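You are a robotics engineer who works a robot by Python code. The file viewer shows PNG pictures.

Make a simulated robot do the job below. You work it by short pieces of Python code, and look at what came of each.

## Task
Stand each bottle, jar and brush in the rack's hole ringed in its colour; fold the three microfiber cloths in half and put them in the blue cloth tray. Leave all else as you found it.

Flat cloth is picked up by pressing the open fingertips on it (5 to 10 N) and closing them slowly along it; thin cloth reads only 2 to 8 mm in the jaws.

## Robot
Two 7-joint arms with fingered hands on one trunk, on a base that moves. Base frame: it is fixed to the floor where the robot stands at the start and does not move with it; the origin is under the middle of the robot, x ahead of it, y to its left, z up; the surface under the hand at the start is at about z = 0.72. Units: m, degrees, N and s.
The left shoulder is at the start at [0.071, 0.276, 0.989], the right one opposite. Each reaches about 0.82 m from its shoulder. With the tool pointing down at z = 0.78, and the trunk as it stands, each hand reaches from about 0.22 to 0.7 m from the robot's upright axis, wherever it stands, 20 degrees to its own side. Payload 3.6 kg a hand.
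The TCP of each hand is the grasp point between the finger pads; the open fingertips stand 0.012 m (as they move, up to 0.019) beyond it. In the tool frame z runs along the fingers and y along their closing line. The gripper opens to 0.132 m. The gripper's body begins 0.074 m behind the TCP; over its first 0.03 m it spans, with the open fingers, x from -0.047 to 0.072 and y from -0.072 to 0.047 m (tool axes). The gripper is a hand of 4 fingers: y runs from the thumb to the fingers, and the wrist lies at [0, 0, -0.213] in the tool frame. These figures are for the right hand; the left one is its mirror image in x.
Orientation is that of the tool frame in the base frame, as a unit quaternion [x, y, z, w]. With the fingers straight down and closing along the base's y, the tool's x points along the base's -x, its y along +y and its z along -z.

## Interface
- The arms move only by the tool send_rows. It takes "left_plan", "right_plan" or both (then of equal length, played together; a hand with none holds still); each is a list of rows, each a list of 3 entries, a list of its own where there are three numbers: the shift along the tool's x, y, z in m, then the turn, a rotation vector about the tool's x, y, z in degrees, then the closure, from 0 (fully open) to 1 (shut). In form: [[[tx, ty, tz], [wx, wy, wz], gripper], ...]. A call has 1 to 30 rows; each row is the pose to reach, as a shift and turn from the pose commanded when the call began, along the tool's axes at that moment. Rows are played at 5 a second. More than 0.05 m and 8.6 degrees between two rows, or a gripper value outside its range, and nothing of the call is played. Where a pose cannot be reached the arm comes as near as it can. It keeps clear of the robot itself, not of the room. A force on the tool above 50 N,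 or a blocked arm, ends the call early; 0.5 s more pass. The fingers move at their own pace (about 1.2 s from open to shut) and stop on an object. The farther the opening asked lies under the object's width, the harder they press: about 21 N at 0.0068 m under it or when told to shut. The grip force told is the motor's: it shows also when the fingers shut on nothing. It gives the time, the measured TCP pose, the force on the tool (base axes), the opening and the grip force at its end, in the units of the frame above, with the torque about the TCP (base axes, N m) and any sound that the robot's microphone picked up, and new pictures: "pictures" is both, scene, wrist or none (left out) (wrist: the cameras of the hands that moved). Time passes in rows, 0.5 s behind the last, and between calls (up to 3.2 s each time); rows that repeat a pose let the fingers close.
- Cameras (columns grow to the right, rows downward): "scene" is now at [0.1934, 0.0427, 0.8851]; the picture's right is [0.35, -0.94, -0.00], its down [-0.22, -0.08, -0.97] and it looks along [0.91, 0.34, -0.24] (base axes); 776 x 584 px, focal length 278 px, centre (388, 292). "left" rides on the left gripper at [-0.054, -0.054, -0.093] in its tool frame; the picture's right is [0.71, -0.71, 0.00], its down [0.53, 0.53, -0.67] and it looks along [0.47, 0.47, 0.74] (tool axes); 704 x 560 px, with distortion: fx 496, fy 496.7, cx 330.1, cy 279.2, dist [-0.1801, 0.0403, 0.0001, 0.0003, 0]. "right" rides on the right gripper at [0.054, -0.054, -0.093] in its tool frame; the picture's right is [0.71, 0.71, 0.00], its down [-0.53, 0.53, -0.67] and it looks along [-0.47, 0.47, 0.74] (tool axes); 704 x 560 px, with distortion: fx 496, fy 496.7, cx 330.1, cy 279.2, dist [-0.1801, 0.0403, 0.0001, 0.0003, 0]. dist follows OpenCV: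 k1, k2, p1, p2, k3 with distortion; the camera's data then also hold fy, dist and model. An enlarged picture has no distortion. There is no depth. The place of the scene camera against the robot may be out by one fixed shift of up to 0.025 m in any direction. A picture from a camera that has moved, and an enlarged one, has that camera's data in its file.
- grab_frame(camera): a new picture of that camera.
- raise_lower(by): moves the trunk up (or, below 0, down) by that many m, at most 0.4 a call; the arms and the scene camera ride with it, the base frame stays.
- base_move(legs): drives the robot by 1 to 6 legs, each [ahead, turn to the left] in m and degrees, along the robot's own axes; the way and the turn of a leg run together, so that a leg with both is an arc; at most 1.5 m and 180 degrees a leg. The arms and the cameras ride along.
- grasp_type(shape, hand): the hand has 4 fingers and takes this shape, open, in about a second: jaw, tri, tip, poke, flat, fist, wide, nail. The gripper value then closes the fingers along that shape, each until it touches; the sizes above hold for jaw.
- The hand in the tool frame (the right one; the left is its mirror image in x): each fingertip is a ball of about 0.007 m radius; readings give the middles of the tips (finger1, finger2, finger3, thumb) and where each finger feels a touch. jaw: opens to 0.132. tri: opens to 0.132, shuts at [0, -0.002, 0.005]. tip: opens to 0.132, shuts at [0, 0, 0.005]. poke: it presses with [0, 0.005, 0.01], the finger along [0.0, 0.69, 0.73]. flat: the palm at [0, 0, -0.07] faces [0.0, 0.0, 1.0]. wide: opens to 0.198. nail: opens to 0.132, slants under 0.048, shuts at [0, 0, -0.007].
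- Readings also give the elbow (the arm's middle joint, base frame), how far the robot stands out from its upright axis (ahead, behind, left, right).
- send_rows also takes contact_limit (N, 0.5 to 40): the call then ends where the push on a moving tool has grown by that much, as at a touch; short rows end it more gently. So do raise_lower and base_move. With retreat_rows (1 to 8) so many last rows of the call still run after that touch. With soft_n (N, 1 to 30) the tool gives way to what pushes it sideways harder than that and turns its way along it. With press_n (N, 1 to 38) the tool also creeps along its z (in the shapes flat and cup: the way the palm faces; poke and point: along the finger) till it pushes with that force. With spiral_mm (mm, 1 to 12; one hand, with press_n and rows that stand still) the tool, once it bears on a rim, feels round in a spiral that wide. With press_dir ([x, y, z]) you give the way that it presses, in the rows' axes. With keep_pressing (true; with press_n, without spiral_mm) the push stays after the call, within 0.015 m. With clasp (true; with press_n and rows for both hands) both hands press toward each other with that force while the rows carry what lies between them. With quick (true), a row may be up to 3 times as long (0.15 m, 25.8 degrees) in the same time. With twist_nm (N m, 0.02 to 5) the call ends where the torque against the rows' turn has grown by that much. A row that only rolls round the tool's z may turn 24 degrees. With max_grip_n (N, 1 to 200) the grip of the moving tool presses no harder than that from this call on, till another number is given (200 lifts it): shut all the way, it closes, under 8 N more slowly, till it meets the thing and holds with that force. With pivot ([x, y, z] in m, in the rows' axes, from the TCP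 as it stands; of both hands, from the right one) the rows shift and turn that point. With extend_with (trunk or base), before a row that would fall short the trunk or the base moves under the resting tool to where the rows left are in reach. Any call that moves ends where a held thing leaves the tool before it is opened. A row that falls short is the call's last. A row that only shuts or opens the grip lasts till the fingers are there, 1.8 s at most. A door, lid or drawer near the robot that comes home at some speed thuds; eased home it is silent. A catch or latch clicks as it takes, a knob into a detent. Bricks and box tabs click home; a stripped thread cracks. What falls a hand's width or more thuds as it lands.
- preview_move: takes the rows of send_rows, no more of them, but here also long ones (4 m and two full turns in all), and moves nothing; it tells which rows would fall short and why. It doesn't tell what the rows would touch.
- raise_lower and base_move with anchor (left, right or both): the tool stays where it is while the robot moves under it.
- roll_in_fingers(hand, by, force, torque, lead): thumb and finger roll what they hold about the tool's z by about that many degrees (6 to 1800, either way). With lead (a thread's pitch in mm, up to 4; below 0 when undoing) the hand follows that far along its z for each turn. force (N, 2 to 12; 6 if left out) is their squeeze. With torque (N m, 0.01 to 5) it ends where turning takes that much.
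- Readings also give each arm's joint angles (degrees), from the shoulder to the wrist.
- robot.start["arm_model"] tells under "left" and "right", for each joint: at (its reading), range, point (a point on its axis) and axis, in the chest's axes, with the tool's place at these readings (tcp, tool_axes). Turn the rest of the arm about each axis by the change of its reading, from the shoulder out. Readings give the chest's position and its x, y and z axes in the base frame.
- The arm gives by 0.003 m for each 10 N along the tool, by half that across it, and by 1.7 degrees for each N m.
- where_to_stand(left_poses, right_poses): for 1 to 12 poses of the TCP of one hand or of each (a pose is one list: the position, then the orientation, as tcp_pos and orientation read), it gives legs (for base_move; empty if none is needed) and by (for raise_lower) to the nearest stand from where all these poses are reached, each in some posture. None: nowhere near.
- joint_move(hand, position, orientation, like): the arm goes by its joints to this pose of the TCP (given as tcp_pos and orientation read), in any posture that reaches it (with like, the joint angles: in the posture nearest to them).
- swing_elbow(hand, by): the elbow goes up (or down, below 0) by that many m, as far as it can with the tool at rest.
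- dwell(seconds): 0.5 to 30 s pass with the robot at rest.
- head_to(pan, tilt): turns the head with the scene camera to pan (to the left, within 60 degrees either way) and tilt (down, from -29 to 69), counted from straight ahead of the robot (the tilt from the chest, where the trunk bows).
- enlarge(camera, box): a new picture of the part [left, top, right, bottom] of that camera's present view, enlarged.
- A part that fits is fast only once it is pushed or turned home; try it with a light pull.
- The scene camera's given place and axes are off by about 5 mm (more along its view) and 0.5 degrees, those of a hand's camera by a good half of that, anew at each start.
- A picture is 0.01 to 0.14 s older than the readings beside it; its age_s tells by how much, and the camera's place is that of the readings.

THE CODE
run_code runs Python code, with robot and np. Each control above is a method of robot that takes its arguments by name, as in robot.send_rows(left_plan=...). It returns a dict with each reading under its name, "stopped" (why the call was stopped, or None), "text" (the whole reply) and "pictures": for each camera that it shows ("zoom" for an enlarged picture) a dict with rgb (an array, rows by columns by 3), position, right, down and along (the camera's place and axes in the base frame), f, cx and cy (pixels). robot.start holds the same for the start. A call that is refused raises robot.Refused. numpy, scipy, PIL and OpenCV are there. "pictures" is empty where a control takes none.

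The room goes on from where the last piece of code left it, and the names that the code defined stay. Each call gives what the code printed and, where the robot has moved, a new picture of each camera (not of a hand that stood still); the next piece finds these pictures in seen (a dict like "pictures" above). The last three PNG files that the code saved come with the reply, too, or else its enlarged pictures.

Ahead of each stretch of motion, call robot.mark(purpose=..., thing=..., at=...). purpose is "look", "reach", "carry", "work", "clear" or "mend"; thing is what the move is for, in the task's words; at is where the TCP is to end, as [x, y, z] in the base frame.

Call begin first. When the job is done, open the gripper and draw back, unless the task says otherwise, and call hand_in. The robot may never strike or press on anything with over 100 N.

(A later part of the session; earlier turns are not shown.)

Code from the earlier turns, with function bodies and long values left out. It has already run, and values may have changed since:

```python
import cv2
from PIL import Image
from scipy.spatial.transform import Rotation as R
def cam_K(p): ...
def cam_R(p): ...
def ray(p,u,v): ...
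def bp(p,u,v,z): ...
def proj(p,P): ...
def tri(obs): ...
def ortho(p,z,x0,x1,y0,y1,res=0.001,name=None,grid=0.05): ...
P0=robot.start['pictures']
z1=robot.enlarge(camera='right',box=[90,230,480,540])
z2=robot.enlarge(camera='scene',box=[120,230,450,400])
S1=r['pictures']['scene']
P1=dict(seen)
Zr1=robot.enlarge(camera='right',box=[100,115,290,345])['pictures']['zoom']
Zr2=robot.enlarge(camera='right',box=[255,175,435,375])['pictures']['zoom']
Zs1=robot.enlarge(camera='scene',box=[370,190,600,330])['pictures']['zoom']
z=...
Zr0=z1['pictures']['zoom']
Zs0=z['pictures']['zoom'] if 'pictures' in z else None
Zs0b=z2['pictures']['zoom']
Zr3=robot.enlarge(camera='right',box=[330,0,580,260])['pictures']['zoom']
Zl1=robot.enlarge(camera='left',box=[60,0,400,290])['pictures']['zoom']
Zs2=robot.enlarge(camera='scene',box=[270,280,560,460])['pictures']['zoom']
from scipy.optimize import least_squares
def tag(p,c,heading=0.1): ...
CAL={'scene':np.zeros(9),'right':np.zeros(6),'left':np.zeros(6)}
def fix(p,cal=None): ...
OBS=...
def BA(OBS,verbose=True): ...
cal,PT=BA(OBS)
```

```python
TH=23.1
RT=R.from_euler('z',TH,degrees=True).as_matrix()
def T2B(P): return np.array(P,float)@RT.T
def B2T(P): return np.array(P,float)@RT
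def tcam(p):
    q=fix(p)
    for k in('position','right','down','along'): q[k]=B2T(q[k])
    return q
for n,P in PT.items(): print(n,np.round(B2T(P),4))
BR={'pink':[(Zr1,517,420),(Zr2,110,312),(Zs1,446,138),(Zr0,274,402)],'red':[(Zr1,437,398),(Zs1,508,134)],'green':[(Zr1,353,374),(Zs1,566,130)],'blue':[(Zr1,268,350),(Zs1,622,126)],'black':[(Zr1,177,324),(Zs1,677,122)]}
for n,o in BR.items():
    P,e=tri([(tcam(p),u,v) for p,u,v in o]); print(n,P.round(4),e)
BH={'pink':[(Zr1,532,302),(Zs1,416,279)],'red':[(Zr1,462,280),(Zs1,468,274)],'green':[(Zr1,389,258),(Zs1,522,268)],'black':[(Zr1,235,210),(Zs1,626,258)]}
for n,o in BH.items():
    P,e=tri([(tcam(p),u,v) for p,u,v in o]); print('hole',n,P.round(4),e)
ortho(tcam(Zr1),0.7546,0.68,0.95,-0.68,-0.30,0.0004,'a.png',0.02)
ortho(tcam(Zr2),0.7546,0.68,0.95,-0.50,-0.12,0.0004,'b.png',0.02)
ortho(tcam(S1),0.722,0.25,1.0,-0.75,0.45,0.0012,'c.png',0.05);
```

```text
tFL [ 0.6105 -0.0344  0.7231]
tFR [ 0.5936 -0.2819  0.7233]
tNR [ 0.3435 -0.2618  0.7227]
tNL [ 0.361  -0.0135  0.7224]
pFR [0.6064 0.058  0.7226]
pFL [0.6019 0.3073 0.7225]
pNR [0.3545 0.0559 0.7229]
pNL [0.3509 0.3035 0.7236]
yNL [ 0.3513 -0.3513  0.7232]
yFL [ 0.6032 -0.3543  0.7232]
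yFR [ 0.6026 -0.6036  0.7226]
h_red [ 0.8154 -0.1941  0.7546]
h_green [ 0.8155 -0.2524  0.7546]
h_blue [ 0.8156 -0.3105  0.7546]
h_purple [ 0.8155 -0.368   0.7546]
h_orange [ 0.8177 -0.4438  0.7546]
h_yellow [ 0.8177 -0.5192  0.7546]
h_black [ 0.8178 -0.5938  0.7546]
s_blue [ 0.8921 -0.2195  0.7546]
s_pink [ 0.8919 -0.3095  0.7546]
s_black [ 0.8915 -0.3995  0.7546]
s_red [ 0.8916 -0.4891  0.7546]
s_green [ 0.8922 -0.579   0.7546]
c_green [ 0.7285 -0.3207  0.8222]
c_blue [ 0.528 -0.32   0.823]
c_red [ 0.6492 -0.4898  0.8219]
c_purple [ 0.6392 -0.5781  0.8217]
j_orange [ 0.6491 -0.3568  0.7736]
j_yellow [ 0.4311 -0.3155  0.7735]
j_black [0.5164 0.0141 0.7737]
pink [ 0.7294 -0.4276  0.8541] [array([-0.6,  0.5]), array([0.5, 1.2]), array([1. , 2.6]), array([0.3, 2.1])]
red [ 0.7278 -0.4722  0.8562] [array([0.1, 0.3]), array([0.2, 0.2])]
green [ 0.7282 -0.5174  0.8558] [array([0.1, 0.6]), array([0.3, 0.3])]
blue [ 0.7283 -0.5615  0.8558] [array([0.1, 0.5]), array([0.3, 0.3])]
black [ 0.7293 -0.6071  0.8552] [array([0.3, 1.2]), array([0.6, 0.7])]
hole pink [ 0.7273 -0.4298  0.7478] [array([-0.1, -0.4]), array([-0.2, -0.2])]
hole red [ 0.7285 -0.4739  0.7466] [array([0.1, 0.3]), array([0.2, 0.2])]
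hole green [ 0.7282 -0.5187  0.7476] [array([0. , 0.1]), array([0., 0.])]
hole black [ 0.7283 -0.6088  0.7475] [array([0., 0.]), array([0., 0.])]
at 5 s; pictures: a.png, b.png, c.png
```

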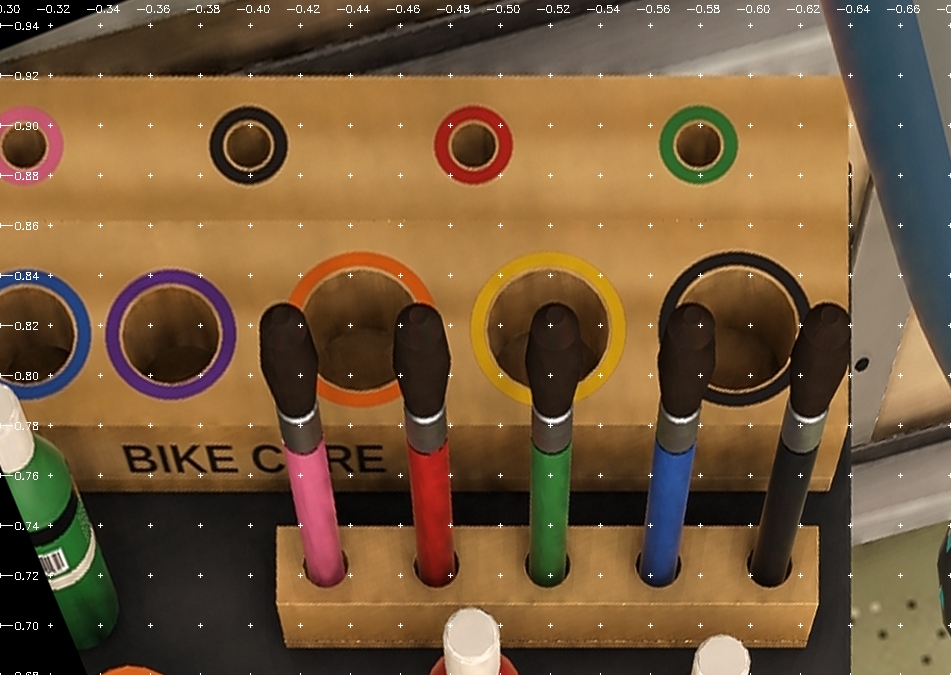

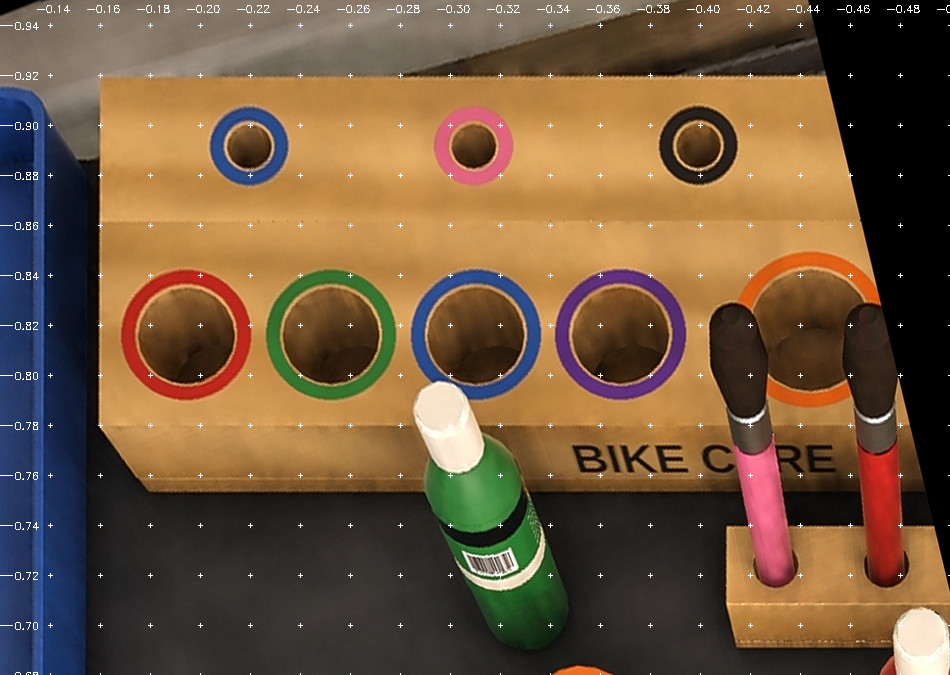

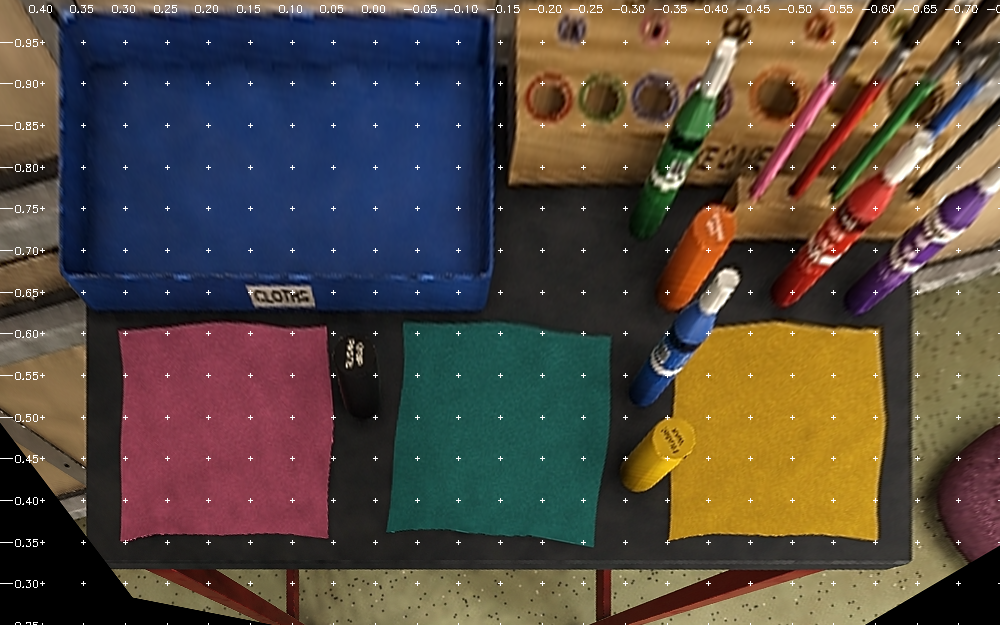

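```python
Zl2=tag(robot.enlarge(camera='left',box=[360,0,640,420])['pictures']['zoom'],'left')
Zs3=tag(robot.enlarge(camera='scene',box=[330,20,570,240])['pictures']['zoom'],'scene')
Zr4=tag(robot.enlarge(camera='right',box=[170,300,470,500])['pictures']['zoom'],'right')
# door features
for n,o in dict(screw=[(P0['scene'],423,211),(S1,375,206)],screw2=[(P0['scene'],219,209),(S1,186,246)],hingeR=[(P0['scene'],573,167),(S1,527,92)],hingeL=[(P0['scene'],207,138),(S1,106,91)]).items():
    print(n,tri([(tcam(p),u,v) for p,u,v in o]))
```

```text
screw (array([ 0.72258971, -0.1263025 ,  0.89640888]), [array([1.8, 0.1]), array([-1.6, -0.1])])
screw2 (array([0.60508094, 0.18394699, 0.89294295]), [array([2.3, 0.1]), array([-2.1,  0.5])])
hingeR (array([ 1.27889697, -0.77490718,  1.07968386]), [array([-0.6, -0. ]), array([0.6, 0.1])])
hingeL (array([0.9859864 , 0.39257067, 1.08110663]), [array([-0.3, -0. ]), array([0.3, 0. ])])
at 5 s; pictures: 014_zoom.png, 015_zoom.png, 016_zoom.png
```

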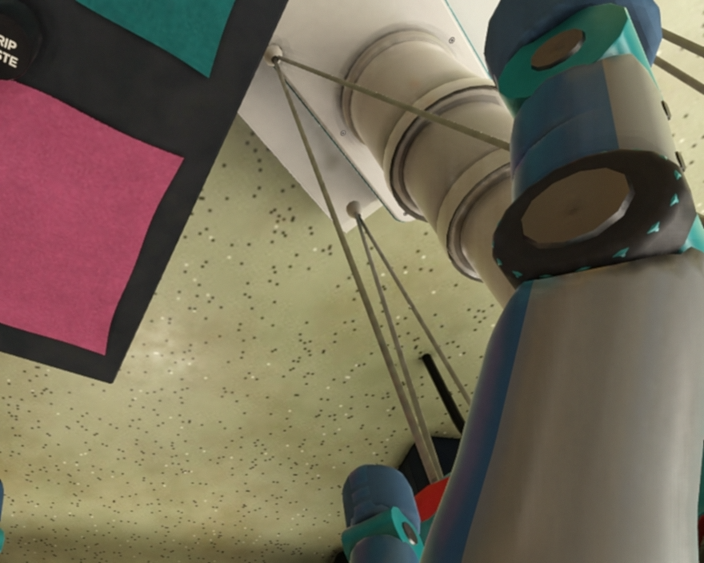

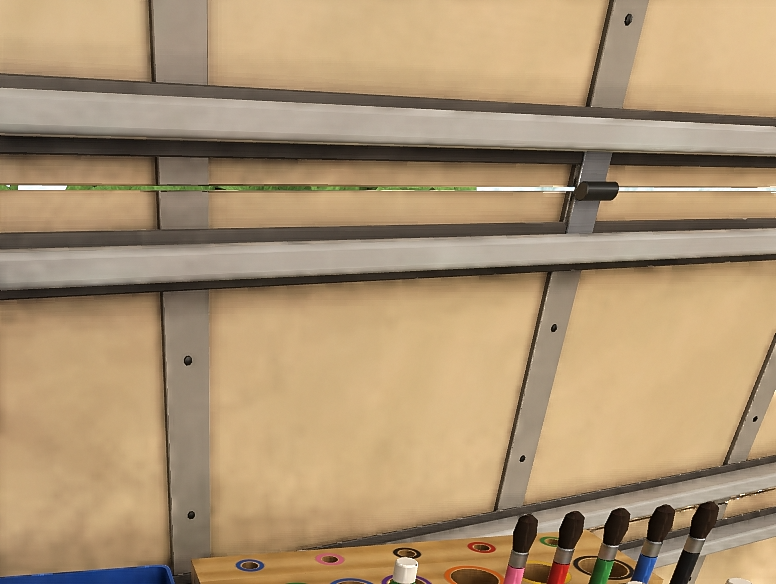

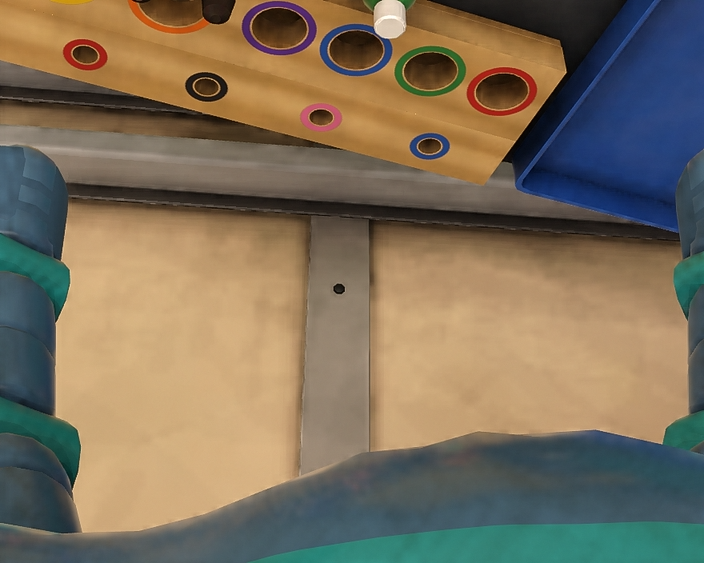

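```python
L0=fix(P0['left']);L1=fix(P1['left'])
print('rear-left node',tri([(L0,509,199),(L1,477,137)]))
zz=tri([(L0,509,199),(L1,477,137)])[0][2]
print('front-left node',bp(L1,411,19,zz),bp(fix(Zl2),275,56,zz),bp(fix(Zl2),355,208,zz))
for p,uv in((L0,(542,360)),(L1,(543,360))):
    r_=ray(p,*uv);o=p['position']
    for x in(0.05,0,-0.05): print(x,(o+r_*(x-o[0])/r_[0]).round(3))
# front rod
for p,uvs in((L0,[(478,73),(590,118)]),(L1,[(411,19),(590,97)])):
    for uv in uvs:
        r_=ray(p,*uv);o=p['position']
        print(uv,[(o+r_*(z-o[2])/r_[2]).round(3).tolist() for z in(0.2,0.4,0.6)])
def qdown(yaw,tilt=None):
    # tool pointing down, yaw (deg, base frame) from the start orientation
    return (R.from_euler('z',yaw,degrees=True)*R.from_quat([0,1,0,0]))
for nm,pts in dict(right=[[0.892,-0.579,0.87],[0.892,-0.579,0.81],[0.892,-0.22,0.81],[0.818,-0.594,0.765],[0.43,-0.315,0.76]],).items():
    poses=[list(T2B(p))+list(qdown(TH).as_quat()) for p in pts]
    w=robot.where_to_stand(right_poses=poses); print(w['text'])
```

```text
rear-left node (array([-0.11657182,  0.15850677,  0.25036525]), [array([ 0.5, -0.3]), array([-0.4,  0.2])])
front-left node [0.18081799 0.10365149 0.25036525] [0.18026631 0.10535514 0.25036525] [-0.11985195  0.15659392  0.25036525]
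0.05 [0.05  0.166 0.713]
0 [0.    0.18  0.677]
-0.05 [-0.05   0.194  0.641]
0.05 [0.05  0.164 0.964]
0 [0.    0.178 0.928]
-0.05 [-0.05   0.191  0.893]
(478, 73) [[0.095, 0.069, 0.2], [0.185, 0.065, 0.4], [0.275, 0.061, 0.6]]
(590, 118) [[-0.11, -0.04, 0.2], [0.031, -0.017, 0.4], [0.172, 0.006, 0.6]]
(411, 19) [[0.167, 0.106, 0.2], [0.222, 0.096, 0.4], [0.278, 0.086, 0.6]]
(590, 97) [[-0.242, -0.095, 0.2], [-0.109, -0.068, 0.4], [0.024, -0.04, 0.6]]
legs: [[0.0, -26.6], [0.3354, 0.0], [0.0, 116.6]]
by: 0.0
at 5 s; pictures: scene
```

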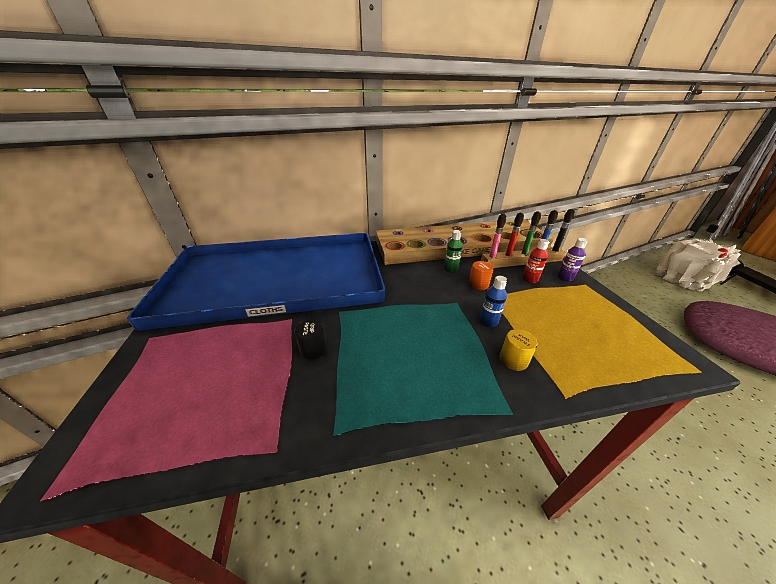

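```python
robot.mark(purpose='look',thing='room between my base and the table',at=[0.405,0.105,1.165])
r=robot.head_to(pan=0,tilt=69)
S2=tag(r['pictures']['scene'],'scene'); print({k:v for k,v in S2.items() if k!='rgb'})
```

```text
{'position': array([1.4280e-01, 1.0000e-04, 1.0456e+00]), 'right': array([ 9.e-04, -1.e+00,  0.e+00]), 'down': array([-9.318e-01, -8.000e-04, -3.629e-01]), 'along': array([ 3.629e-01,  3.000e-04, -9.318e-01]), 'f': 278.0, 'cx': 388.0, 'cy': 292.0, 'age_s': 0.117, 'cam': 'scene', 'hd': 0.1}
at 7 s; pictures: scene
```

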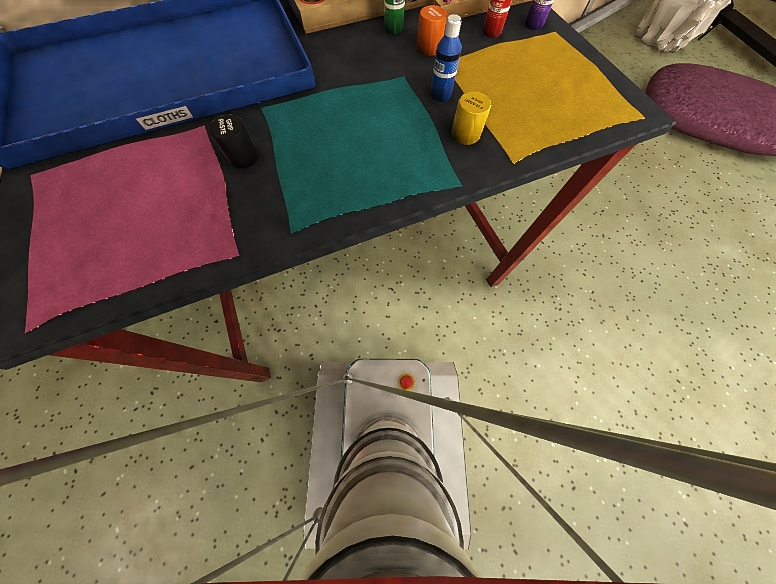

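```python
s2=fix(S2)
print(tri([(s2,348,378),(L1,411,19)]),tri([(s2,318,513),(L1,477,137)]))
def plane(p,a,b):
    n=np.cross(ray(p,*a),ray(p,*b)); n/=np.linalg.norm(n); return n,n@p['position']
def line_at(pl1,pl2,z): return np.linalg.solve(np.array([pl1[0],pl2[0],[0,0,1]]),[pl1[1],pl2[1],z])
for nm,a,b in (('A-front',plane(s2,(348,378),(775,486)),plane(L1,(411,19),(590,97))),('A-left',plane(s2,(348,378),(0,478)),plane(L1,(411,19),(537,360)))):
    print(nm,[line_at(a,b,z).round(3).tolist() for z in(0.25,0.5,0.72,0.85,0.93)])
for uv in((320,363),(455,363),(305,547),(470,540),(355,360),(425,360)):
    print(uv,[bp(s2,*uv,z).round(3).tolist() for z in(0.15,0.25)])
print('leg feet',B2T(bp(s2,490,286,0)),B2T(bp(s2,270,376,0)))
print('edge',B2T(bp(s2,672,122,0.722)),B2T(bp(s2,0,356,0.722)),B2T(bp(s2,340,241,0.722)))
```

```text
(array([0.18374121, 0.10370684, 0.26153803]), [array([ 0.2, -0.1]), array([-0.2,  0.3])]) (array([-0.11597134,  0.15795311,  0.25239673]), [array([ 0.3, -0.2]), array([-0.2,  0.3])])
A-front [[0.184, 0.105, 0.25], [0.162, 0.047, 0.5], [0.143, -0.004, 0.72], [0.132, -0.034, 0.85], [0.125, -0.052, 0.93]]
A-left [[0.185, 0.102, 0.25], [0.155, 0.121, 0.5], [0.128, 0.137, 0.72], [0.112, 0.146, 0.85], [0.102, 0.152, 0.93]]
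(320, 363) [[0.235, 0.209, 0.15], [0.224, 0.186, 0.25]]
(455, 363) [[0.237, -0.212, 0.15], [0.225, -0.189, 0.25]]
(305, 547) [[-0.22, 0.205, 0.15], [-0.18, 0.182, 0.25]]
(470, 540) [[-0.205, -0.215, 0.15], [-0.167, -0.19, 0.25]]
(355, 360) [[0.245, 0.1, 0.15], [0.232, 0.089, 0.25]]
(425, 360) [[0.246, -0.119, 0.15], [0.233, -0.106, 0.25]]
leg feet [ 0.35128645 -0.60115237  0.        ] [0.35390426 0.30430876 0.        ]
edge [ 0.32706883 -0.63481166  0.722     ] [0.33155345 0.32913474 0.722     ] [ 0.32481322 -0.06996754  0.722     ]
at 7 s; pictures: none, as the robot has not moved
```

```python
AM=robot.start['arm_model']
def fk(hand,q,full=False):
    m=AM[hand]; Rm=np.eye(3); t=np.zeros(3); pts=[]; axs=[]
    for i in range(7):
        p=np.array(m['point'][i]);a=np.array(m['axis'][i]);a=a/np.linalg.norm(a)
        pts.append(Rm@p+t); axs.append(Rm@a)
        Ri=R.from_rotvec(a*np.radians(q[i]-m['at'][i])).as_matrix()
        t=t+Rm@(p-Ri@p); Rm=Rm@Ri
    pos=Rm@np.array(m['tcp'])+t; Ro=Rm@np.array(m['tool_axes']).T
    return (pos,Ro,np.array(pts),np.array(axs)) if full else (pos,Ro)
def chest(u,v,hd,h):
    pitch=np.interp(h,[-0.25,0,0.25,0.43],[15,7.94,0.64,0]); x=np.interp(h,[-0.25,0,0.25],[0.056,0.03,0.003])
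    Rz=R.from_euler('z',hd,degrees=True).as_matrix()
    return np.array([u,v,0])+Rz@np.array([x,0,0.9732+h]),Rz@R.from_euler('y',pitch,degrees=True).as_matrix()
def ik(hand,ch,P,Rt,q0):
    cp,cR=ch; Pc=cR.T@(np.array(P)-cp); Rc=cR.T@Rt; rg=np.array(AM[hand]['range']); q=np.clip(np.array(q0,float),rg[:,0],rg[:,1])
    for it in range(80):
        p,Ro,pts,axs=fk(hand,q,True)
        e=np.r_[Pc-p,0.3*R.from_matrix(Rc@Ro.T).as_rotvec()]
        if np.linalg.norm(e)<2e-4: break
        J=np.r_[np.cross(axs,p-pts).T,0.3*axs.T]
        n=np.linalg.norm(e); e2=e*min(1,0.08/n)
        act=np.ones(7,bool)
        for _ in range(3):
            Ja=J*act; dq=np.degrees(Ja.T@np.linalg.solve(Ja@Ja.T+2e-4*np.eye(6),e2))
            bad=((q+dq>rg[:,1])&(q>=rg[:,1]-1e-6))|((q+dq<rg[:,0])&(q<=rg[:,0]+1e-6))
            if not bad.any(): break
            act&=~bad
        q=np.clip(q+dq,rg[:,0],rg[:,1])
    return q,np.linalg.norm(e)
qR=[92.2,54.2,-54.2,70.5,94.0,-110,-51.6]
tests=dict(sgreen=[0.892,-0.579,0.815],sgreenhi=[0.892,-0.579,0.87],sblue=[0.892,-0.22,0.815],sbluehi=[0.892,-0.22,0.87],hblack=[0.818,-0.594,0.77],hred=[0.816,-0.194,0.78],jblack=[0.516,0.014,0.765],jyel=[0.431,-0.315,0.765],jyelhi=[0.431,-0.315,0.88],high=[0.7,-0.45,0.95])
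for (u,v,hd,h) in [(0.10,-0.22,40,0.08),(0.10,-0.25,45,0.08),(0.10,-0.28,55,0.08),(0.10,-0.25,45,0.15),(0.10,-0.25,45,0.0)]:
    print((u,v,hd,h))
    for n,P in tests.items():
        q,e=ik('right',chest(u,v,hd,h),P,qdown(45).as_matrix(),qR); print('  ',n,q.round(0),round(e,4))
```

```text
(0.1, -0.22, 40, 0.08)
   sgreen [  53.   82.  -56.   27.  100.  -84. -139.] 0.0001
   sgreenhi [  59.   86.  -56.   28.   97.  -91. -138.] 0.0001
   sblue [  76.   53.  -60.   31.   83.  -88. -102.] 0.0
   sbluehi [  81.   55.  -60.   32.   83.  -94. -101.] 0.0001
   hblack [  33.  101.  -64.   65.  119.  -63. -127.] 0.0001
   hred [ 66.  62. -59.  66.  84. -85. -78.] 0.0001
   jblack [ 75.  33. -68.  92.  76. -89. -23.] 0.0
   jyel [  11.   52.  -21.  144.   63. -115.  -33.] 0.0637
   jyelhi [-66. 125.  77. 144. 109. -74. -25.] 0.0576
   high [ 50. 125. -53. 110. 117. -78. -91.] 0.0
(0.1, -0.25, 45, 0.08)
   sgreen [  42.   94.  -60.   42.  113.  -78. -132.] 0.0001
   sgreenhi [  48.   97.  -59.   43.  110.  -85. -131.] 0.0
   sblue [ 72.  60. -58.  40.  85. -88. -96.] 0.0001
   sbluehi [ 77.  62. -58.  41.  85. -94. -95.] 0.0
   hblack [  33.  108.  -74.   72.  128.  -56. -127.] 0.0
   hred [ 63.  66. -58.  70.  85. -84. -75.] 0.0001
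   jblack [ 74.  35. -68.  91.  76. -89. -21.] 0.0001
   jyel [  13.   51.  -23.  144.   62. -115.  -26.] 0.0674
   jyelhi [-66. 127.  78. 144. 109. -74. -18.] 0.0613
   high [ 51. 131. -58. 113. 120. -75. -90.] 0.0
(0.1, -0.28, 55, 0.08)
   sgreen [  41.  108.  -89.   54.  141.  -65. -137.] 0.0
   sgreenhi [  47.  113.  -86.   54.  135.  -72. -135.] 0.0
   sblue [ 60.  76. -55.  56.  91. -86. -88.] 0.0
   sbluehi [ 66.  79. -54.  56.  91. -92. -88.] 0.0
   hblack [  45.  118. -104.   78.  143.  -46. -135.] 0.0
   hred [ 53.  80. -55.  79.  90. -80. -70.] 0.0001
   jblack [ 70.  45. -65.  97.  77. -89. -15.] 0.0
   jyel [   4.   50.  -16.  144.   61. -115.  -24.] 0.0853
   jyelhi [-66. 122.  77. 144. 112. -76. -13.] 0.0829
   high [ 57. 144. -72. 118. 122. -70. -93.] 0.0
(0.1, -0.25, 45, 0.15)
   sgreen [  39.   83.  -60.   33.  112.  -74. -135.] 0.0001
   sgreenhi [  42.   90.  -60.   39.  111.  -78. -132.] 0.0001
   sblue [  68.   50.  -60.   24.   84.  -81. -104.] 0.0002
   sbluehi [ 71.  55. -59.  33.  84. -86. -99.] 0.0001
   hblack [  26.   97.  -70.   65.  124.  -52. -126.] 0.0
   hred [ 58.  59. -60.  61.  83. -77. -78.] 0.0002
   jblack [ 68.  30. -72.  83.  71. -82. -25.] 0.0001
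   jyel [  -7.   37.  -22.  144.   34. -115.  -45.] 0.0239
   jyelhi [  23.   57.  -22.  144.   80. -115.  -18.] 0.075
   high [ 42. 125. -60. 115. 113. -64. -87.] 0.0
(0.1, -0.25, 45, 0.0)
   sgreen [  50.  101.  -58.   44.  111.  -87. -131.] 0.0
   sgreenhi [  59.  100.  -54.   39.  102.  -96. -133.] 0.0001
   sblue [ 80.  66. -57.  46.  85. -97. -93.] 0.0
   sbluehi [  87.   66.  -57.   42.   84. -103.  -95.] 0.0
   hblack [  44.  117.  -76.   75.  128.  -64. -127.] 0.0001
   hred [ 70.  72. -54.  75.  88. -93. -73.] 0.0001
   jblack [ 83.  39. -63.  96.  83. -96. -17.] 0.0
   jyel [-66. 130.  69. 144. 101. -66. -16.] 0.07
   jyelhi [-50. 120.  90. 144. 129. -87. -18.] 0.0451
   high [ 62. 133. -52. 108. 123. -91. -91.] 0.0
at 7 s; pictures: none, as the robot has not moved
```

```python
seedsR=[qR,[50,100,-60,50,110,-80,-120],[60,60,-60,110,80,-90,-30],[20,110,-70,120,110,-60,-60],[70,100,-90,120,110,-80,-40]]
def best(hand,ch,P,Rt,seeds):
    rg=np.array(AM[hand]['range']); b=None
    for s_ in seeds:
        q,e=ik(hand,ch,P,Rt,s_)
        m=min((q-rg[:,0]).min(),(rg[:,1]-q).min()) if e<1e-3 else -1000*e
        if b is None or m>b[0]: b=(m,q)
    return b
tests1=dict(hblack=[0.818,-0.594,0.765],hred=[0.816,-0.194,0.785],hredhi=[0.816,-0.194,0.89],jblack=[0.516,0.014,0.765],jyel=[0.431,-0.315,0.765],jyelhi=[0.45,-0.315,0.88],bblue=[0.528,-0.32,0.78],bbluehi=[0.528,-0.32,0.88],sgreen=[0.892,-0.579,0.815],sblue=[0.892,-0.22,0.815])
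for (u,v,hd,h) in [(0.10,-0.2,25,0.1),(0.10,-0.2,30,0.1),(0.10,-0.22,30,0.15),(0.10,-0.22,35,0.15),(0.10,-0.25,38,0.12),(0.10,-0.25,45,0.12)]:
    print((u,v,hd,h),{n:round(best('right',chest(u,v,hd,h),P,qdown(45).as_matrix(),seedsR)[0]) for n,P in tests1.items()})
```

```text
(0.1, -0.2, 25, 0.1) {'hblack': 39, 'hred': 22, 'hredhi': 26, 'jblack': 39, 'jyel': -10, 'jyelhi': -20, 'bblue': 12, 'bbluehi': 9, 'sgreen': -47, 'sblue': -153}
(0.1, -0.2, 30, 0.1) {'hblack': 42, 'hred': 38, 'hredhi': 27, 'jblack': 40, 'jyel': -28, 'jyelhi': -14, 'bblue': 7, 'bbluehi': 4, 'sgreen': -32, 'sblue': -55}
(0.1, -0.22, 30, 0.15) {'hblack': 42, 'hred': 22, 'hredhi': 32, 'jblack': 38, 'jyel': 2, 'jyelhi': -22, 'bblue': 14, 'bbluehi': 7, 'sgreen': -40, 'sblue': -75}
(0.1, -0.22, 35, 0.15) {'hblack': 46, 'hred': 43, 'hredhi': 34, 'jblack': 44, 'jyel': -6, 'jyelhi': -17, 'bblue': 9, 'bbluehi': 2, 'sgreen': -19, 'sblue': -39}
(0.1, -0.25, 38, 0.12) {'hblack': 52, 'hred': 41, 'hredhi': 31, 'jblack': 42, 'jyel': -22, 'jyelhi': -19, 'bblue': 6, 'bbluehi': 1, 'sgreen': 22, 'sblue': -18}
(0.1, -0.25, 45, 0.12) {'hblack': 39, 'hred': 45, 'hredhi': 33, 'jblack': 43, 'jyel': -40, 'jyelhi': -47, 'bblue': 0, 'bbluehi': 0, 'sgreen': 36, 'sblue': 32}
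at 7 s; pictures: none, as the robot has not moved
```

```python
def side(p,C,z0,z1,w=0.03,res=0.0002):
    # vertical slice through C facing the camera
    d=np.array(C[:2])-p['position'][:2]; d/=np.linalg.norm(d); n=np.array([d[1],-d[0]])
    zs=np.arange(z1,z0,-res); ws=np.arange(-w,w,res); Z,W=np.meshgrid(zs,ws,indexing='ij')
    P=np.c_[C[0]+W.ravel()*n[0],C[1]+W.ravel()*n[1],Z.ravel()]
    uv=proj(p,P).reshape(*Z.shape,2).astype(np.float32)
    im=cv2.remap(np.ascontiguousarray(p['rgb']),uv[...,0],uv[...,1],cv2.INTER_CUBIC)
    for z in np.arange(np.ceil(z0*100)/100,z1,0.01):
        r_=int(round((z1-z)/res)); cv2.line(im,(0,r_),(8,r_),(255,255,255),1); cv2.putText(im,'%.2f'%z,(9,r_+4),0,0.35,(255,255,255),1)
        for x in np.arange(-0.02,0.021,0.01): cv2.drawMarker(im,(int(round((x+w)/res)),r_),(0,255,255),cv2.MARKER_CROSS,5,1)
    return im
ts=tcam(Zs1); ts2=tcam(Zs2)
ims=[side(ts,B2T(PT['c_green']),0.71,0.87),side(ts2,B2T(PT['c_blue']),0.71,0.87),side(ts,[0.7283,-0.429],0.71,0.87),side(ts,B2T(PT['j_orange']),0.71,0.87)]
Image.fromarray(np.hstack(ims)).save('a.png')
def patch(p,C,z,w=0.035,res=0.0002,rs=()):
    im=ortho(p,z,C[0]-w,C[0]+w,C[1]-w,C[1]+w,res)[:int(2*w/res)-1,:int(2*w/res)-1].copy(); c=int(round(w/res))
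    cv2.drawMarker(im,(c,c),(0,255,255),cv2.MARKER_CROSS,9,1)
    for r_ in rs:
        for a in range(0,360,15): cv2.circle(im,(int(round(c+r_/res*np.cos(np.radians(a)))),int(round(c+r_/res*np.sin(np.radians(a))))),1,(0,255,255),-1)
    return im
Image.fromarray(np.hstack([patch(tcam(Zr2),B2T(PT['j_orange']),0.7737,rs=[0.022]),patch(tcam(Zr3),B2T(PT['j_yellow']),0.7737,rs=[0.022]),patch(tcam(Zl1),B2T(PT['j_black']),0.7737,rs=[0.022])])).save('b.png')
```

```text
at 7 s; pictures: a.png, b.png
```

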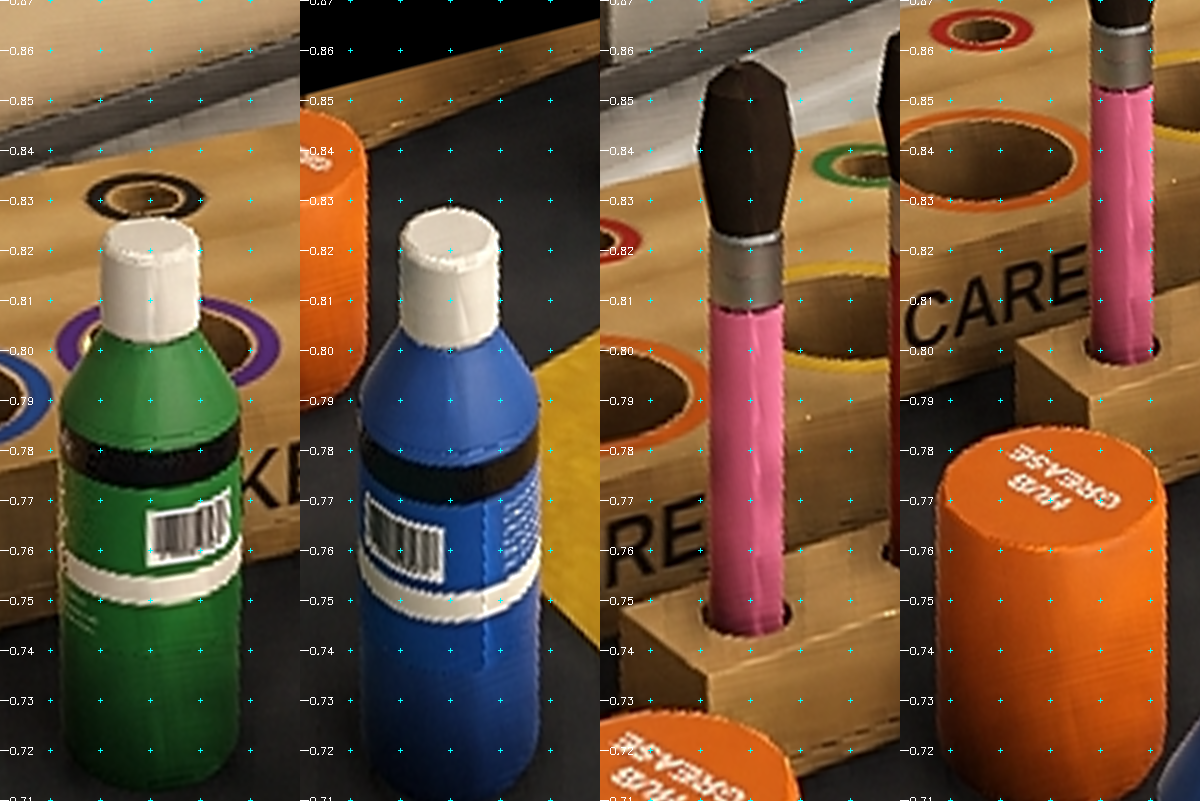

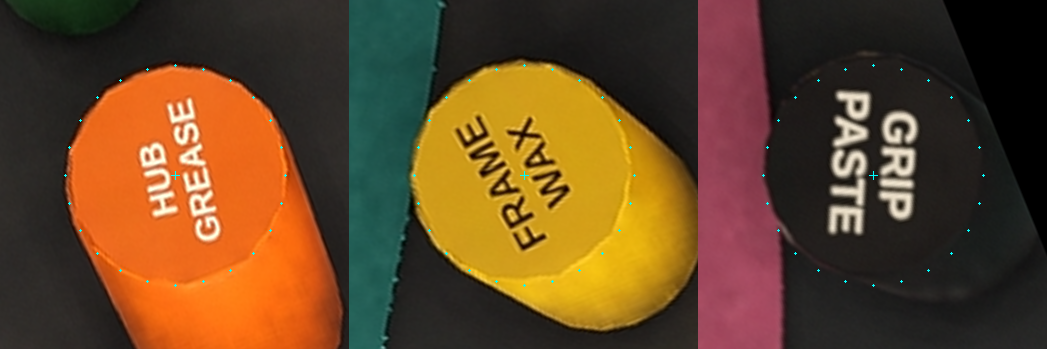

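```python
from scipy.spatial.transform import Slerp
RTr=R.from_matrix(RT)
ST={'r':r}; GR={'left':0.0,'right':0.0}
def upd(r):
    ST['r']=r
    for c,p in (r.get('pictures') or {}).items():
        if c in CAL: tag(p,c,r['robot x, y, heading'][2])
    return r
def pose(h,r=None):
    r=r or ST['r']; return B2T(r[h+'_tcp_pos']),RTr.inv()*R.from_quat(r[h+'_orientation'])
def yawof(Rt): 
    y=Rt.apply([0,1,0]); return np.degrees(np.arctan2(y[1],y[0]))-90
def g_of(w): return float(np.clip(1-w/0.132,0,1))
def curve(pts,rad=0.04):
    pts=[np.array(p,float) for p in pts]; out=[pts[0]]
    for i in range(1,len(pts)-1):
        a,b,c=pts[i-1],pts[i],pts[i+1]; la,lc=np.linalg.norm(b-a),np.linalg.norm(c-b)
        rr=rad[i-1] if hasattr(rad,'__len__') else rad
        da=min(rr,la*(0.9 if i==1 else 0.5)); dc=min(rr,lc*(0.9 if i==len(pts)-2 else 0.5))
        p0=b+(a-b)/max(la,1e-9)*da; p2=b+(c-b)/max(lc,1e-9)*dc
        for t in np.linspace(0,1,15): out.append((1-t)**2*p0+2*t*(1-t)*b+t*t*p2)
    out.append(pts[-1]); out=np.array(out); s=np.r_[0,np.cumsum(np.linalg.norm(np.diff(out,axis=0),axis=1))]
    return out,s
def ease(n,a=0.3):
    t=np.linspace(0,1,401); v=np.minimum(1,np.minimum(t,1-t)/a); v=0.12+0.88*np.sin(v*np.pi/2); s=np.cumsum(v); s=(s-s[0])/(s[-1]-s[0])
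    return np.interp(np.arange(1,n+1)/n,t,s)
def sm(x): x=np.clip(x,0,1); return x*x*(3-2*x)
def plan(h,pts,Rend=None,w=None,step=0.04,rad=0.04,rwin=(0,1),gwin=(0,1),n=None,start=None):
    p0,R0=start or pose(h); Rend=Rend or R0; g0=GR[h]; g1=g0 if w is None else g_of(w)
    C,s=curve([p0]+list(pts),rad); rv=(Rend*R0.inv()).as_rotvec()
    for N in ([n] if n else range(2,61)):
        f=ease(N); P=np.array([np.interp(f*s[-1],s,C[:,k]) for k in range(3)]).T
        fr=np.clip((f-rwin[0])/(rwin[1]-rwin[0]),0,1); fg=np.clip((f-gwin[0])/(gwin[1]-gwin[0]),0,1)
        if np.linalg.norm(np.diff(np.vstack([p0,P]),axis=0),axis=1).max()<=step and np.diff(np.r_[0,fr]).max()*np.degrees(np.linalg.norm(rv))<=8.0: break
    return [(P[i],R.from_rotvec(rv*fr[i])*R0,g0+(g1-g0)*fg[i]) for i in range(N)]
def rows(h,seq):
    p0,R0=pose(h)
    return [[R0.inv().apply(P-p0).tolist(),np.degrees((R0.inv()*Rr).as_rotvec()).tolist(),float(g)] for P,Rr,g in seq]
def show(hs=('right',)):
    r=ST['r']; print('t',r['time'],'stopped:',r['stopped'],'| base',r['robot x, y, heading'],'trunk',r['trunk travel left (down, up)'])
    for h in hs:
        p,Rr=pose(h); zt=Rr.apply([0,0,1])
        print(h,p.round(4),'yaw %.1f'%yawof(Rr),'z',zt.round(3),'w',r[h+'_grip_width'],'gf',r[h+'_gripper_force'],'F',B2T(r[h+'_ft_force']).round(1),'T',B2T(r[h+'_ft_torque']).round(2),'q',r[h+'_joint angles'])
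        print('   tips',r[h+'_fingertips'])
    known=('time','stopped','text','pictures','robot x, y, heading','trunk travel left (down, up)','stands out','chest position','chest axes','head pan, tilt')
    std=('tcp_pos','orientation','ft_force','ft_torque','grip_width','gripper_force','shape','fingertips','joint angles','elbow')
    for k,v in r.items():
        if k not in known and k.split('_',1)[-1] not in std: print('   ',k,':',v)
def send(right=None,left=None,**kw):
    a={}
    if right: a['right_plan']=rows('right',right)
    if left: a['left_plan']=rows('left',left)
    r=upd(robot.send_rows(**a,**kw))
    if right: GR['right']=right[-1][2]
    if left: GR['left']=left[-1][2]
    return r
def prev(right=None,left=None):
    a={}
    if right: a['right_plan']=rows('right',right)
    if left: a['left_plan']=rows('left',left)
    t=robot.preview_move(**a)['text']; print(t); return t
def mark(purpose,thing,at): robot.mark(purpose=purpose,thing=thing,at=[round(float(x),4) for x in T2B(at)])
def snap(c):
    p=robot.grab_frame(camera=c)['pictures'][c]; return tag(p,c,ST['r']['robot x, y, heading'][2])
def zoom(c,box):
    p=robot.enlarge(camera=c,box=[int(b) for b in box])['pictures']['zoom']; return tag(p,c,ST['r']['robot x, y, heading'][2])
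JY=B2T(PT['j_yellow'])
mark('reach','yellow jar',[JY[0],JY[1],0.805])
upd(robot.raise_lower(by=-0.14))
upd(robot.head_to(pan=-35,tilt=24))
seq=plan('right',[[JY[0],JY[1],0.90],[JY[0],JY[1],0.805]],qdown(-8),w=0.07,rad=0.08,step=0.045)
prev(seq); print(len(seq)); show()
```

```text
every row is in reach
right fingertips at the last pose, as now bent (base frame): [[0.451, -0.14, 0.803], [0.501, -0.052, 0.803], [0.59, -0.102, 0.804], [0.539, -0.191, 0.803]]
10
t 10.5 stopped: None | base [0.0006, 0.0008, 0.1] trunk [-0.36, 0.316]
right [ 0.3715 -0.4748  1.0848] yaw -23.1 z [-0.004 -0.    -1.   ] w 0.1319 gf 0.1 F [ 0.6 -0.6  0.4] T [ 0.02 -0.01  0.  ] q [94.2, 56.8, -54.0, 74.2, 95.6, -115.2, -49.4]
   tips [[0.0718, 0.0001, 0.0042], [0.001, 0.0715, 0.0046], [-0.0724, 0.0003, 0.0047], [-0.0004, -0.073, 0.005]]
at 10 s; pictures: scene, right, left
```

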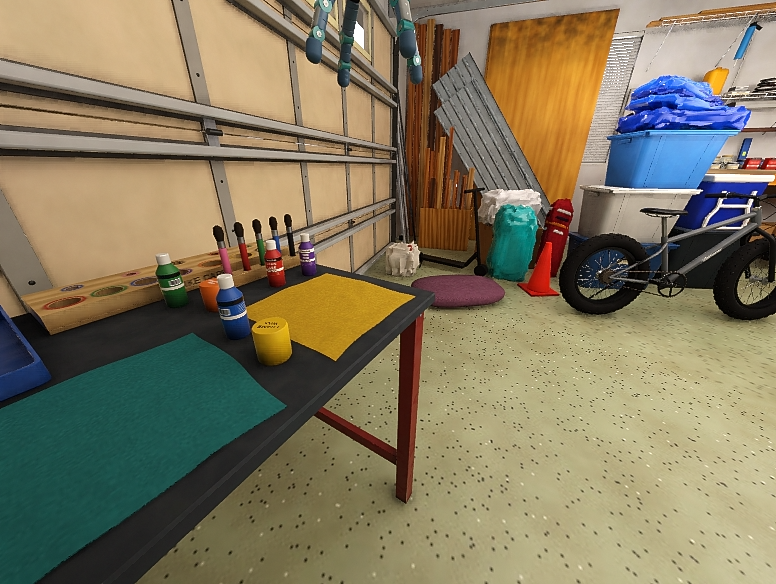

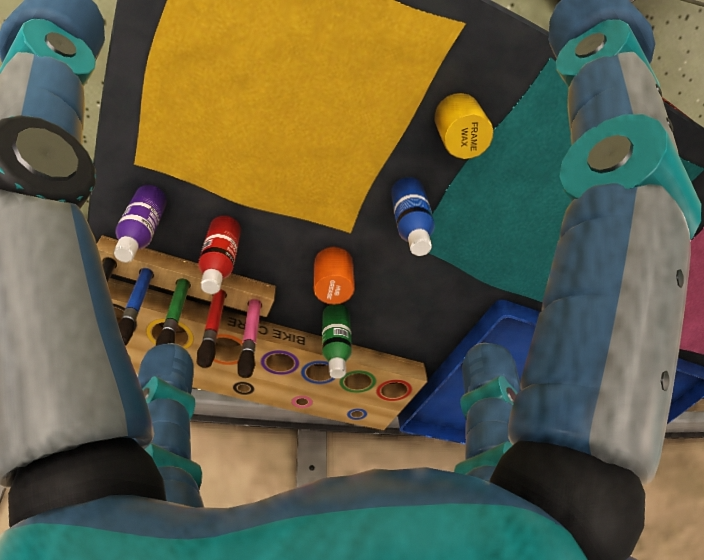

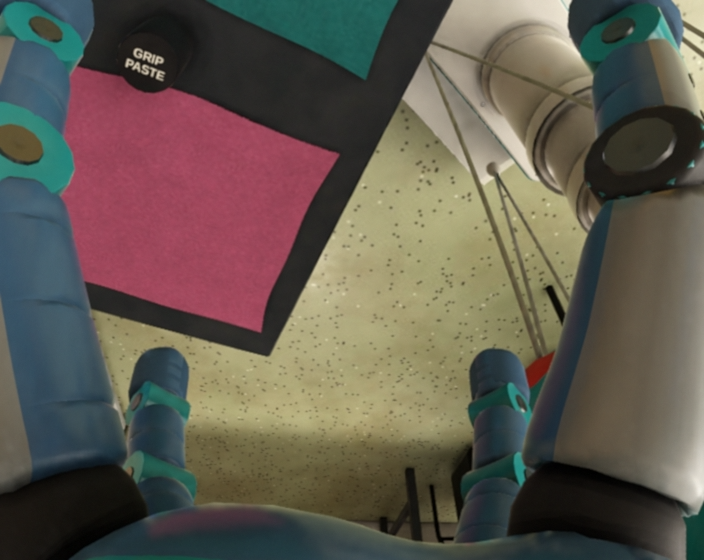

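```python
P2={c:tag(p,c) for c,p in seen.items()}
send(seq); show()
A1=snap('right')
Image.fromarray(patch(tcam(A1),JY,0.7737,w=0.05,rs=[0.022])).save('a.png')
```

```text
t 13.5 stopped: None | base [0.0006, 0.0008, 0.1] trunk [-0.36, 0.316]
right [ 0.4303 -0.3154  0.8092] yaw -7.9 z [-0.001 -0.002 -1.   ] w 0.0691 gf 0.0 F [-0.  -0.1 -0.4] T [-0.04  0.03  0.  ] q [82.8, 35.7, -78.9, 80.1, 87.2, -80.8, -44.3]
   tips [[0.0413, -0.0007, 0.005], [-0.0004, 0.0407, 0.0046], [-0.0407, 0.0002, 0.0046], [0.0, -0.0408, 0.0051]]
    right joints allow a turn about the tool's z of : [220.0, -120.0]
at 13 s; pictures: scene, right, a.png
```

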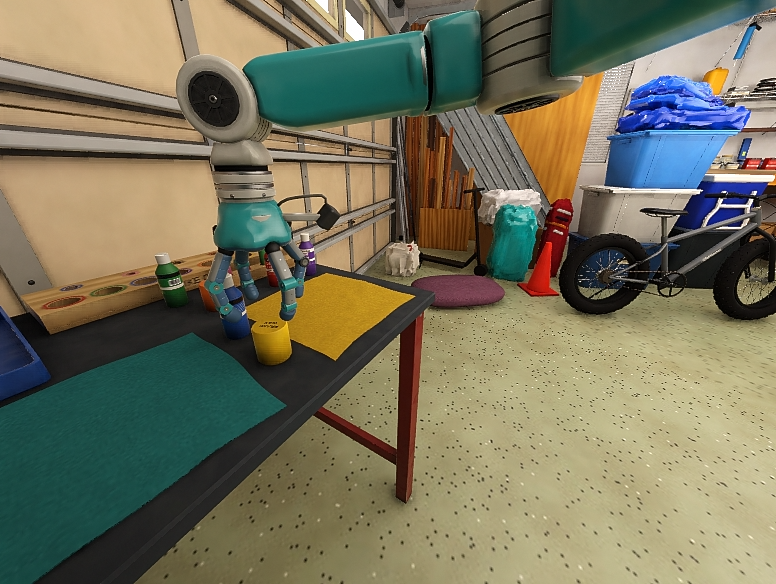

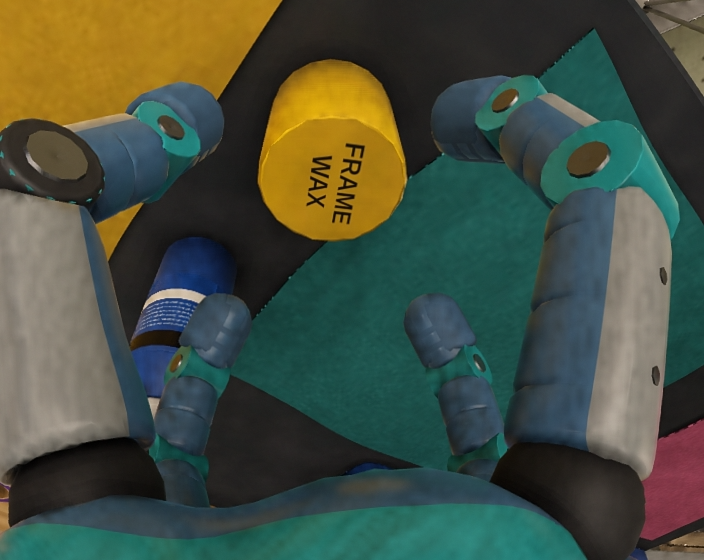

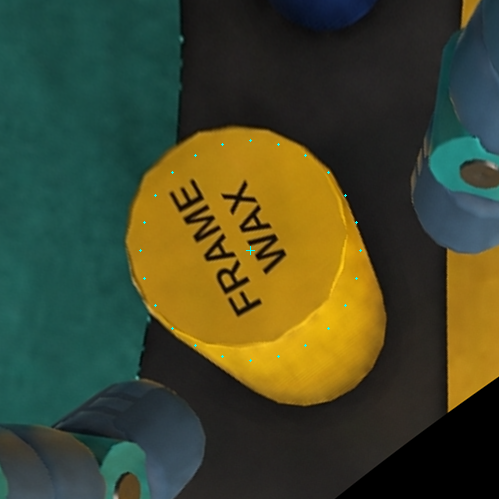

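```python
def tipsB(h,r=None):
    r=r or ST['r']; return R.from_quat(r[h+'_orientation']).apply(np.array(r[h+'_fingertips']))+np.array(r[h+'_tcp_pos'])
rA1=ST['r']; TB=tipsB('right')
print('nominal',proj(A1,TB).round(1)); print('fitted',proj(fix(A1),TB).round(1))
print({k:v for k,v in A1.items() if k!='rgb'}, rA1['right_tcp_pos'],rA1['right_orientation'])
tiles=[]
for P in TB:
    uv=proj(A1,P)[0]; x0,y0=int(uv[0])-60,int(uv[1])-60
    t=cv2.resize(A1['rgb'][y0:y0+120,x0:x0+120],None,fx=4,fy=4,interpolation=cv2.INTER_CUBIC)
    d=np.linalg.norm(P-A1['position'])
    for q,col in((uv,(255,0,0)),(proj(fix(A1),P)[0],(0,255,0))):
        c=((q-[x0,y0]+0.5)*4).astype(int); cv2.drawMarker(t,tuple(c.tolist()),col,cv2.MARKER_CROSS,9,1); cv2.circle(t,tuple(c.tolist()),int(4*496*0.007/d),col,1)
    tiles.append(t)
Image.fromarray(np.vstack([np.hstack([tiles[3],tiles[0]]),np.hstack([tiles[2],tiles[1]])])).save('a.png')
```

```text
nominal [[467.2 140.1]
 [431.  327.8]
 [234.  327.7]
 [200.  143.6]]
fitted [[462.7 121.5]
 [428.8 311.7]
 [234.1 311.7]
 [202.  125. ]]
{'position': array([ 0.4821, -0.1882,  0.9013]), 'right': array([-0.8673,  0.4978, -0.    ]), 'down': array([0.3705, 0.6456, 0.6678]), 'along': array([ 0.3325,  0.5791, -0.7443]), 'f': 496.0, 'cx': 330.1, 'cy': 279.2, 'fy': 496.7, 'dist': array([-1.801e-01,  4.030e-02,  1.000e-04,  3.000e-04,  0.000e+00]), 'model': 'radial', 'age_s': 0.113, 'cam': 'right', 'hd': 0.1} [0.5196, -0.1213, 0.8092] [-0.132, 0.991, -0.001, 0.0]
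at 13 s; pictures: a.png
```

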